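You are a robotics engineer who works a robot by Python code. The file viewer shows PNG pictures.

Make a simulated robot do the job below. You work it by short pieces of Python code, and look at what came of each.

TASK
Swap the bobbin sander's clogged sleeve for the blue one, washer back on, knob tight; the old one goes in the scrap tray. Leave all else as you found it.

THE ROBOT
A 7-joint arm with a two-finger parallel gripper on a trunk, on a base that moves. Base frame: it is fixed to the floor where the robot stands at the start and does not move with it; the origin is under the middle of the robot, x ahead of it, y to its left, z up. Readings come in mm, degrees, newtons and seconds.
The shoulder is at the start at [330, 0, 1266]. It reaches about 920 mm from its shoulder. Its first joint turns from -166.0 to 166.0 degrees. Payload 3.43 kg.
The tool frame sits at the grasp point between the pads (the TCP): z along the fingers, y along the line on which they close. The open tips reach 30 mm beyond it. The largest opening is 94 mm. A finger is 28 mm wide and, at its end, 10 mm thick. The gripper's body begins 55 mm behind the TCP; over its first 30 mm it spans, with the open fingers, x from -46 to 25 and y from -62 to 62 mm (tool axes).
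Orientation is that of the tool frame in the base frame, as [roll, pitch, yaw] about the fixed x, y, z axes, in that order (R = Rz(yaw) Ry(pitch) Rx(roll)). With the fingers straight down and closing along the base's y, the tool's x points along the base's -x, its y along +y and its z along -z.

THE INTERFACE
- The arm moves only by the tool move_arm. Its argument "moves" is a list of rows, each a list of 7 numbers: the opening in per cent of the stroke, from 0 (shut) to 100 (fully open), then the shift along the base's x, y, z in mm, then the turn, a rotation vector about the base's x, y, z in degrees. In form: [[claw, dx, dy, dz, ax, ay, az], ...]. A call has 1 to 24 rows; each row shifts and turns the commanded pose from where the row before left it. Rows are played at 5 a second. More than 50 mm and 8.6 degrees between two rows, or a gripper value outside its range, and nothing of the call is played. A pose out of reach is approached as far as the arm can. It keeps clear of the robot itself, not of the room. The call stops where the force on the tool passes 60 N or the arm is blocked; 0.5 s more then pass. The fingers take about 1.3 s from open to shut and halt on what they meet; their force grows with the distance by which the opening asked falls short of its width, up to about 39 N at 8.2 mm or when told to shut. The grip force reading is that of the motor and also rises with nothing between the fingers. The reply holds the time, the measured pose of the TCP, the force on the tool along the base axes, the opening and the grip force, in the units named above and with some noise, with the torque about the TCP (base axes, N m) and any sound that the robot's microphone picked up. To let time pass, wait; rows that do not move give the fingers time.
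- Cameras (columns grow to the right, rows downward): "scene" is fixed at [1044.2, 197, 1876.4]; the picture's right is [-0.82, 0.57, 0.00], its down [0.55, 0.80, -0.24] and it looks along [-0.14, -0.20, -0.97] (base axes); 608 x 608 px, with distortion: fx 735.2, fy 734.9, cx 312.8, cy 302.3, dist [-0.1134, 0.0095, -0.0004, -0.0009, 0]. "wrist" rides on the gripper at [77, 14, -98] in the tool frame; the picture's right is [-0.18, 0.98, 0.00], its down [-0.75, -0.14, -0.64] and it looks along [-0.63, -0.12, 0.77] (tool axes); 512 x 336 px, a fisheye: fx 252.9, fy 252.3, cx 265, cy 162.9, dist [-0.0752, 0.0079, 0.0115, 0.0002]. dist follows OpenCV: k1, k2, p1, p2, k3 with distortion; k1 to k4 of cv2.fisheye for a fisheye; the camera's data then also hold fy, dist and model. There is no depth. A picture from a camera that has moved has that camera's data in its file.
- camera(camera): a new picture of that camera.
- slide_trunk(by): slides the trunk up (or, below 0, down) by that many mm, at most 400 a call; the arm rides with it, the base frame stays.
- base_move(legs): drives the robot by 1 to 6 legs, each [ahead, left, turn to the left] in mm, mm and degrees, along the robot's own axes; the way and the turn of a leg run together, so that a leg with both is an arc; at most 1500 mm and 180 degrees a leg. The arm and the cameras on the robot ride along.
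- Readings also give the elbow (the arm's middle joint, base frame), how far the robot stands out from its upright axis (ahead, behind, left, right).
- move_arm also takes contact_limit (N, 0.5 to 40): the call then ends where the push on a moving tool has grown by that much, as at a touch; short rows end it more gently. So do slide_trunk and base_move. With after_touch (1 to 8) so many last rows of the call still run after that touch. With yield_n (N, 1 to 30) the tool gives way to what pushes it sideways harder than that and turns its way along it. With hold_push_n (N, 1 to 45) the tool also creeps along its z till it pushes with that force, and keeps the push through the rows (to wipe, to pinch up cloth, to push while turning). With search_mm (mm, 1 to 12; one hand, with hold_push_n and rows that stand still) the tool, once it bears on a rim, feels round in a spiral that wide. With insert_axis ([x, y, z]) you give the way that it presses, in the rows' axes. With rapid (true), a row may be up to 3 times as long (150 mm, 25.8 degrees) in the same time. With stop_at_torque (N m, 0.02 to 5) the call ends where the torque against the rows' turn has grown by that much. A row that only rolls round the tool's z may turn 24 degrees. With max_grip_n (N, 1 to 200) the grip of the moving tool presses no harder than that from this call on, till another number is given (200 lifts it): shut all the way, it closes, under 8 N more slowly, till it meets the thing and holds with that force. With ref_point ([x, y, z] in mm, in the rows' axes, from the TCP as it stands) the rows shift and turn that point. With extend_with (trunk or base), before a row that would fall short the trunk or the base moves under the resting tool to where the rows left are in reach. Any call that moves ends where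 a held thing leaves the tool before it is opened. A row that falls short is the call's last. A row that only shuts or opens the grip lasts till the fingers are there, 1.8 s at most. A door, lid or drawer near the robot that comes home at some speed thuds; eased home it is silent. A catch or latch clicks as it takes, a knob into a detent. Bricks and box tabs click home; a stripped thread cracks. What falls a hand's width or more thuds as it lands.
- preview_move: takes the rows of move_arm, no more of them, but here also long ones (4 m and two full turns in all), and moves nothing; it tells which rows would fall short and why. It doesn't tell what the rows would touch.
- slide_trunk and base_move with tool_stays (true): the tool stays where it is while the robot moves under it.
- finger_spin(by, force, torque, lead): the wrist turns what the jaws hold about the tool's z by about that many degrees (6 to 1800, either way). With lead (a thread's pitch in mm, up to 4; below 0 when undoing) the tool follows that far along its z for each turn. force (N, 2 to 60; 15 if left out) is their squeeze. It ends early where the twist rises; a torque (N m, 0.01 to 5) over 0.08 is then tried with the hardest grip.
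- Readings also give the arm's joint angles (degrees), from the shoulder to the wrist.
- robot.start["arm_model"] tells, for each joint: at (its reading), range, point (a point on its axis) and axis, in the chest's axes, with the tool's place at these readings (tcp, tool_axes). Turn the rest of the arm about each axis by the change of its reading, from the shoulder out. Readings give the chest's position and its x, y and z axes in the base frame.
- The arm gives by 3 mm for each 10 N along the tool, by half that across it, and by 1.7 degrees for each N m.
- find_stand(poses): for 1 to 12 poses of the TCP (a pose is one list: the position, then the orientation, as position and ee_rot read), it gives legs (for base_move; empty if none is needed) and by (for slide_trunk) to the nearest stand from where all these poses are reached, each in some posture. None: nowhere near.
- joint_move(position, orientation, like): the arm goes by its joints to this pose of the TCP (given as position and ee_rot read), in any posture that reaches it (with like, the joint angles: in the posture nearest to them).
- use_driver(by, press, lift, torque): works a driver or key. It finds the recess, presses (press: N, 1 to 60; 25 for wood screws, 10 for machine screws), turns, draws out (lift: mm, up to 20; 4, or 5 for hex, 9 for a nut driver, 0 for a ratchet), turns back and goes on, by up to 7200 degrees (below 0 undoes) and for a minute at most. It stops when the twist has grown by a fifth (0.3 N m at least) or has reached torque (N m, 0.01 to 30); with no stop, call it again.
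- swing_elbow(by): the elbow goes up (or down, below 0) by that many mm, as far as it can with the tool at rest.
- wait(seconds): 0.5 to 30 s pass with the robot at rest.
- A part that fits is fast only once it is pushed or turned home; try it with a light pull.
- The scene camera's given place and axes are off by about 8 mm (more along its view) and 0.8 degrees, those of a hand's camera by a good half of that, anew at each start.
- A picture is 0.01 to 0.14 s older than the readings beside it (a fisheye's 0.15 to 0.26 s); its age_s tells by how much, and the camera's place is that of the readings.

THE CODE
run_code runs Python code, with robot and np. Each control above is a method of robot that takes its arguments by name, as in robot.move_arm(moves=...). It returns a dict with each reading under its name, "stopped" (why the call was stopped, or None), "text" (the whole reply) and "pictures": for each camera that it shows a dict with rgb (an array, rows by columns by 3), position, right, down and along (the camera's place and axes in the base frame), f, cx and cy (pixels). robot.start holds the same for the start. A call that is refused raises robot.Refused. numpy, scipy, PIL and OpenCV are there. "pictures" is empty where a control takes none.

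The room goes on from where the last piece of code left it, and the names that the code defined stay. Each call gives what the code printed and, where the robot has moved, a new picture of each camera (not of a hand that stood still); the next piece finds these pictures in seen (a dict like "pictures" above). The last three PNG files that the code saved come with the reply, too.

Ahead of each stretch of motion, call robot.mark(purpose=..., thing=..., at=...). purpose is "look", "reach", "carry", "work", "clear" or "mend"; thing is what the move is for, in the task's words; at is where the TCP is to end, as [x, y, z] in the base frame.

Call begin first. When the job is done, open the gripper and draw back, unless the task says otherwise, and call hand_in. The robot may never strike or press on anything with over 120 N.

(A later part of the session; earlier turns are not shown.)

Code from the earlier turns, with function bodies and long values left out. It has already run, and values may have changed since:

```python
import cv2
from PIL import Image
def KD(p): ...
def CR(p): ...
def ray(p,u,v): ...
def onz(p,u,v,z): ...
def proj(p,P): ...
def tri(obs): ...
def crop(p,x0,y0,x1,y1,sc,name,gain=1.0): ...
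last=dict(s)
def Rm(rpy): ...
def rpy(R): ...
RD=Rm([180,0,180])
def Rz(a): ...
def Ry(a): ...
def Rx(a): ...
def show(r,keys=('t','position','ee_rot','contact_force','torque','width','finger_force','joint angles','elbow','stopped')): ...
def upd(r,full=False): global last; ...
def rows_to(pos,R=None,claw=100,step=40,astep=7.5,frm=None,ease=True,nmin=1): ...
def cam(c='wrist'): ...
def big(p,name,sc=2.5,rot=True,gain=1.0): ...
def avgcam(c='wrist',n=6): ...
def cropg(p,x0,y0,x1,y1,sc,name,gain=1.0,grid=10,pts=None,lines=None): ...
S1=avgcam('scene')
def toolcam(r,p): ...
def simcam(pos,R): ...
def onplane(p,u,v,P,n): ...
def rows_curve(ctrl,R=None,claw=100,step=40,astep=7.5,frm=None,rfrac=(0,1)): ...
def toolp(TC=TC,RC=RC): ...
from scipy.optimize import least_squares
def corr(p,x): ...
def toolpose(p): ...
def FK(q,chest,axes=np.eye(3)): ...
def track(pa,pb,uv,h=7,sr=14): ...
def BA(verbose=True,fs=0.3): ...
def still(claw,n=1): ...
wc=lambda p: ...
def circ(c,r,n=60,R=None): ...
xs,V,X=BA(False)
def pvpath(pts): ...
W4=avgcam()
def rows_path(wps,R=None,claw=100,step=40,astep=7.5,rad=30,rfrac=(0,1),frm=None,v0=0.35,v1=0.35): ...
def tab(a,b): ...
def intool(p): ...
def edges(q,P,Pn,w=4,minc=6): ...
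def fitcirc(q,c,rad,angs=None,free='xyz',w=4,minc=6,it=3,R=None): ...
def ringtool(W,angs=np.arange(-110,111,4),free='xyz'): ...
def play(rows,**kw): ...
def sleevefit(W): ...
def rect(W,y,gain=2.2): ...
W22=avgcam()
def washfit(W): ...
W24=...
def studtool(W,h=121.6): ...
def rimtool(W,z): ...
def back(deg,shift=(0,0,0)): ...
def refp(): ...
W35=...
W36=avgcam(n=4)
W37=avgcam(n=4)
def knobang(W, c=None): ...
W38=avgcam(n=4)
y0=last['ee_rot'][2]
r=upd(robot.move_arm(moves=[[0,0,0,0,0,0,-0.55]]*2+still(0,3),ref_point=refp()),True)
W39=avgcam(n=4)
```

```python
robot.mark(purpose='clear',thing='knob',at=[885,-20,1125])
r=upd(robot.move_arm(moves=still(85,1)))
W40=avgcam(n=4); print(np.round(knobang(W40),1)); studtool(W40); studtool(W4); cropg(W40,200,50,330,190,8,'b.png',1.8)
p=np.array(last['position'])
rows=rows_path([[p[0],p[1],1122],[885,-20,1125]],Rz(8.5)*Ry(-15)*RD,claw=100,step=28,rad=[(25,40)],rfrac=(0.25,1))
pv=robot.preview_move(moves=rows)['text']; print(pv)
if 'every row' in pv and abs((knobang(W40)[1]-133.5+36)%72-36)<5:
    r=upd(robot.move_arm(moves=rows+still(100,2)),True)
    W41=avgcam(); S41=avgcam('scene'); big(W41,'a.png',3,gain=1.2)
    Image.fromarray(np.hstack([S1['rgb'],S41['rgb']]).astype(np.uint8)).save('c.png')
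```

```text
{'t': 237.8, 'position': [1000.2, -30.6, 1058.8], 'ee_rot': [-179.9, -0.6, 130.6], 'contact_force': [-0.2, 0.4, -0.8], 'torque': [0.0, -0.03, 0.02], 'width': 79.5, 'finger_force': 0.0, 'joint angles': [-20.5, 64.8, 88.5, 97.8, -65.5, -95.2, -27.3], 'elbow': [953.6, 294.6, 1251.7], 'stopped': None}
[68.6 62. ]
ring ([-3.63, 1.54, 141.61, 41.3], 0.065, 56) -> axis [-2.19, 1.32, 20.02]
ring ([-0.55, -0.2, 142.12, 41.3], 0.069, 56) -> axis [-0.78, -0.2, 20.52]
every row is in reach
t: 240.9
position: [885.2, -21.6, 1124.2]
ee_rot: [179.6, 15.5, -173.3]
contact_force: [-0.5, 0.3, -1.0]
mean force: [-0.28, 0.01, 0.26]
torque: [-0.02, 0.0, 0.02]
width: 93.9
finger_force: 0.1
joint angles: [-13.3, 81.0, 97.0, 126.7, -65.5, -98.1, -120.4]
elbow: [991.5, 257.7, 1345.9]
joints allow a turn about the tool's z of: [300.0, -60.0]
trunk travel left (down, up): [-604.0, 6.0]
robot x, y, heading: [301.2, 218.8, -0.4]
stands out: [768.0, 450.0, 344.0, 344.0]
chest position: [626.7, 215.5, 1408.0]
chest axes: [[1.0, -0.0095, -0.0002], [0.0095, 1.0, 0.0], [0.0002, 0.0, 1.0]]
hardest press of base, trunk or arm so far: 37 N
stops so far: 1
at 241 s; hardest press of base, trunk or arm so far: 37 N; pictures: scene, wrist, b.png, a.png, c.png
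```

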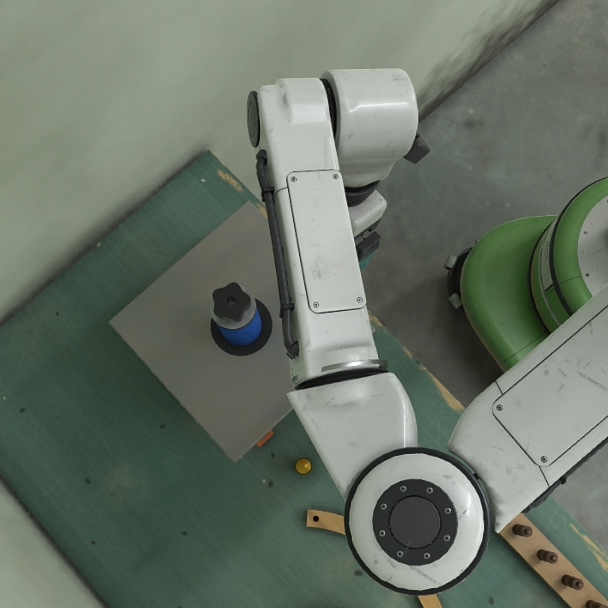

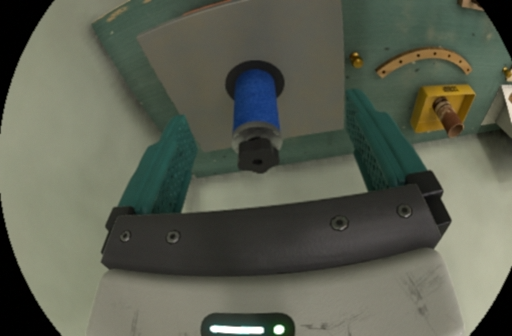

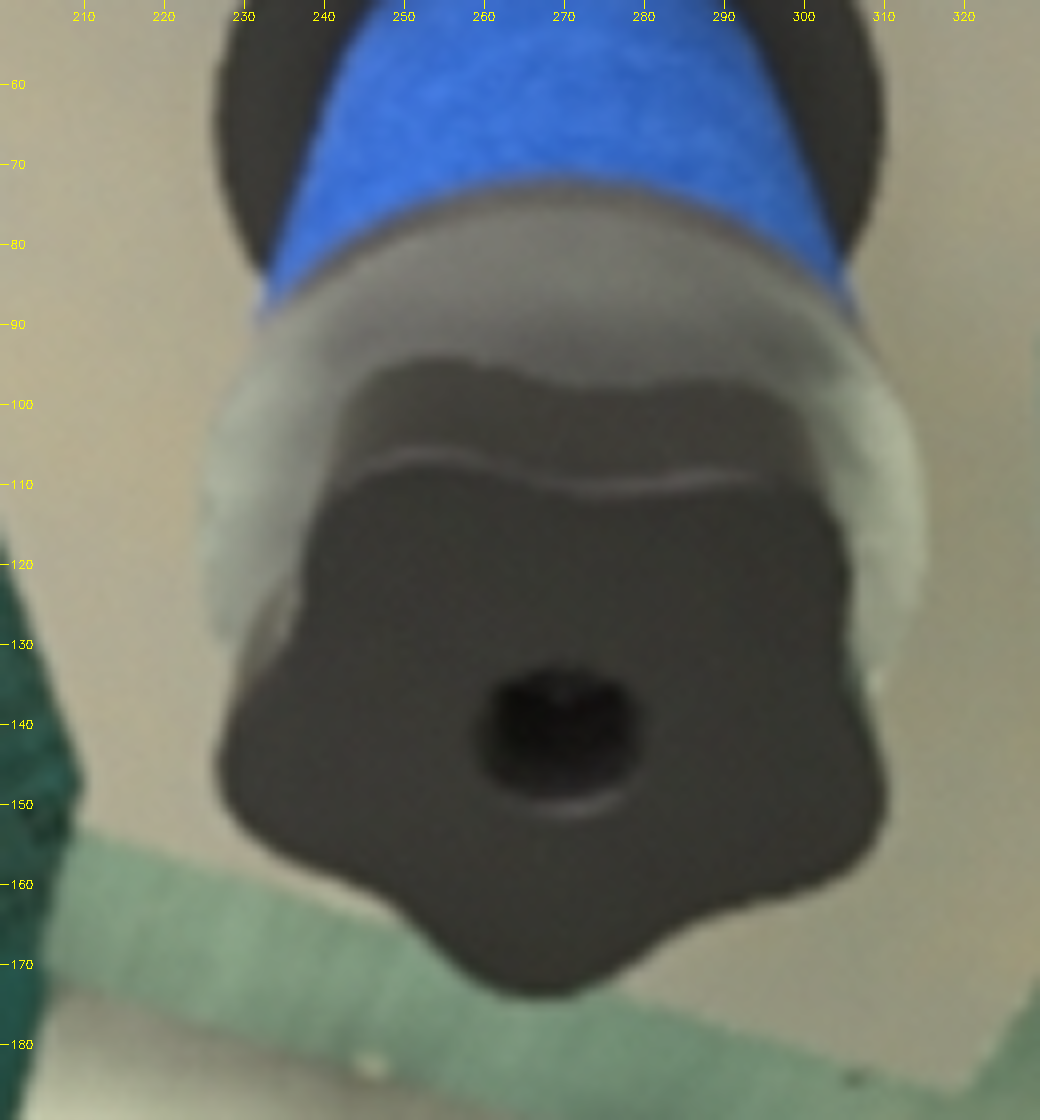

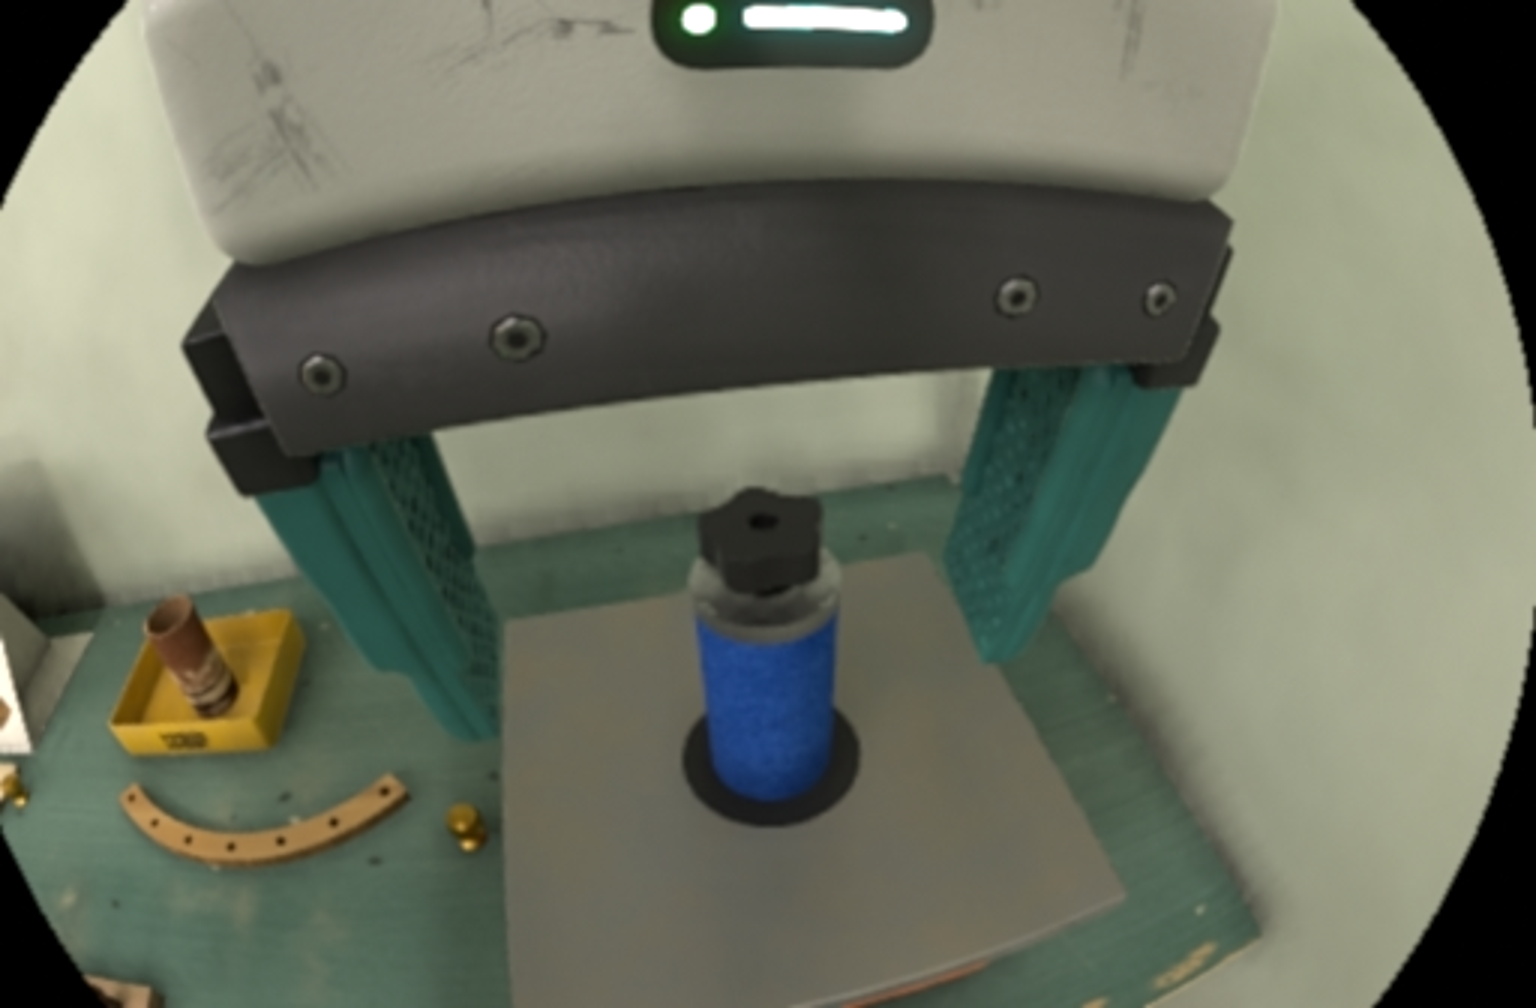

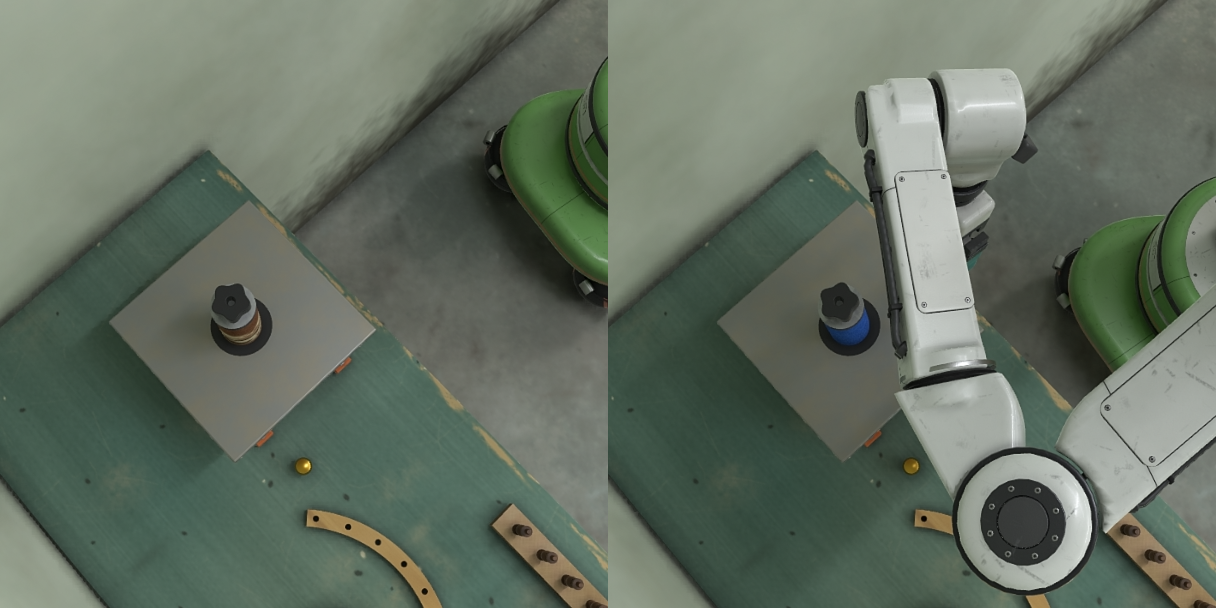

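```python
def traylab(q):
    A,B=X['trFL'],X['trFR']; uu,zz=np.meshgrid(np.linspace(.15,.85,560),np.linspace(5,-45,210))
    P=A+uu.ravel()[:,None]*(B-A)+zz.ravel()[:,None]*np.array([0,0,1.])
    uv=proj(q,P).astype(np.float32); im=cv2.remap(q['rgb'].astype(np.float32),uv[:,0].reshape(uu.shape),uv[:,1].reshape(uu.shape),cv2.INTER_LANCZOS4)
    return np.clip(im*1.5,0,255).astype(np.uint8)
Image.fromarray(np.vstack([np.hstack([traylab(V['W2']),traylab(V['W1'])]),np.hstack([traylab(wc(W22)),traylab(wc(W24))])])).save('a.png')
Image.fromarray(np.clip(np.hstack([S1['rgb'][270:370,190:290],S41['rgb'][270:370,190:290]])*1.5,0,255).astype(np.uint8)).resize((1400,700),Image.BICUBIC).save('b.png')
print(tri([(wc(W41),257.3,161.6),(wc(W40),269.7,142),(V['S'],230.5,300.3)]),X['knob'])
```

```text
(array([1003.6,  -29.8, 1046.7]), [0.3585197201483295, 0.9962744619127952, 1.3108953372250698]) [1003.3  -30.8 1047. ]
at 241 s; hardest press of base, trunk or arm so far: 37 N; pictures: a.png, b.png
```

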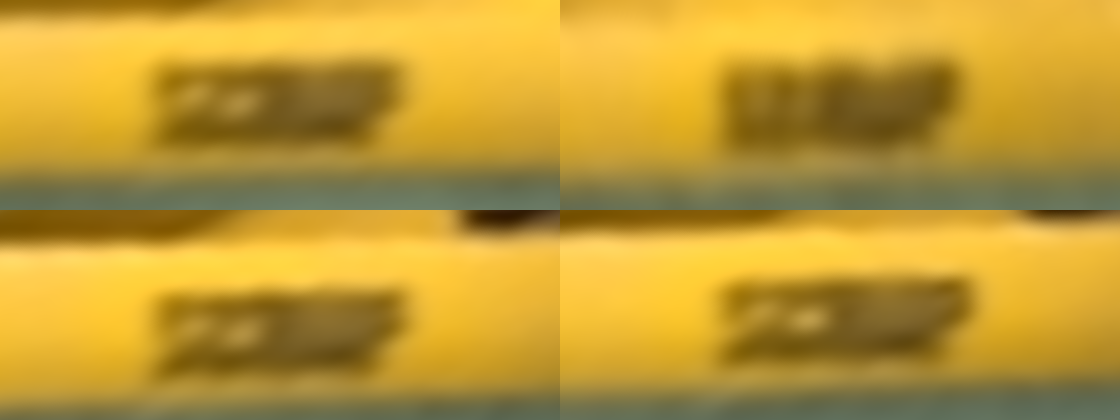

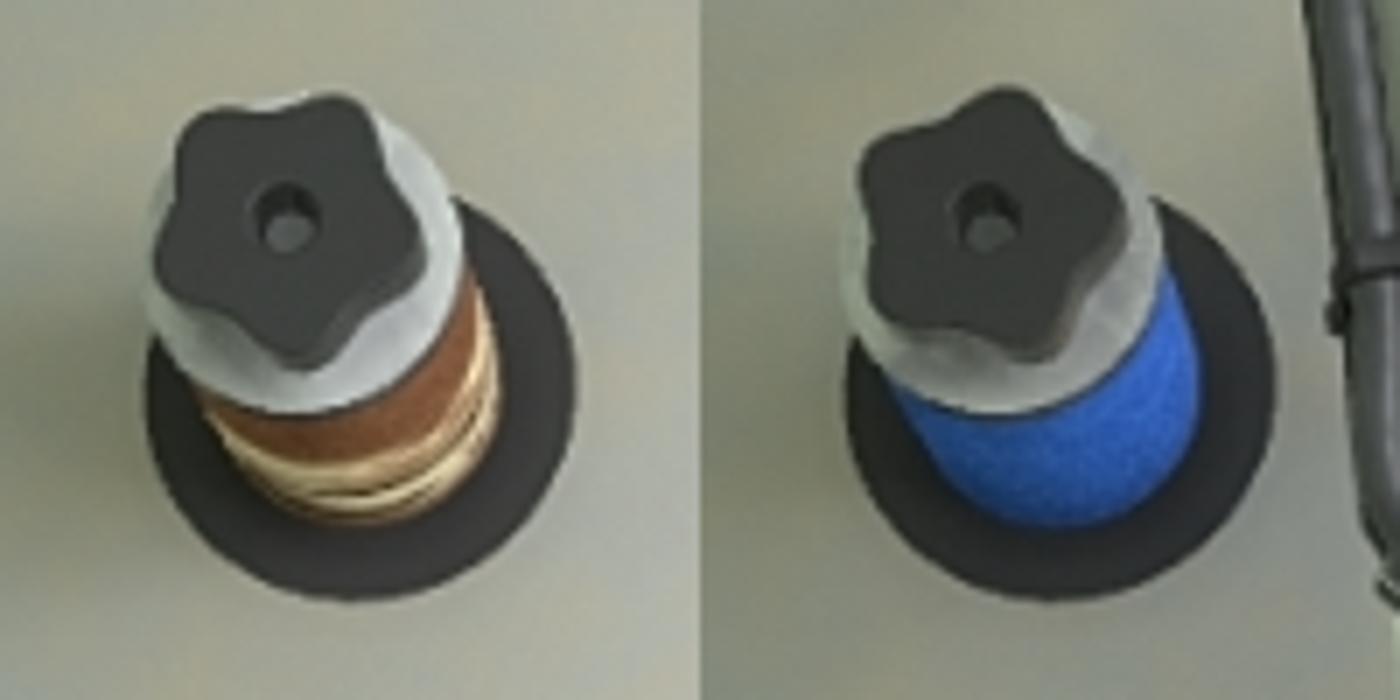

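Request:
hand_in()

```text
Handed in.
```

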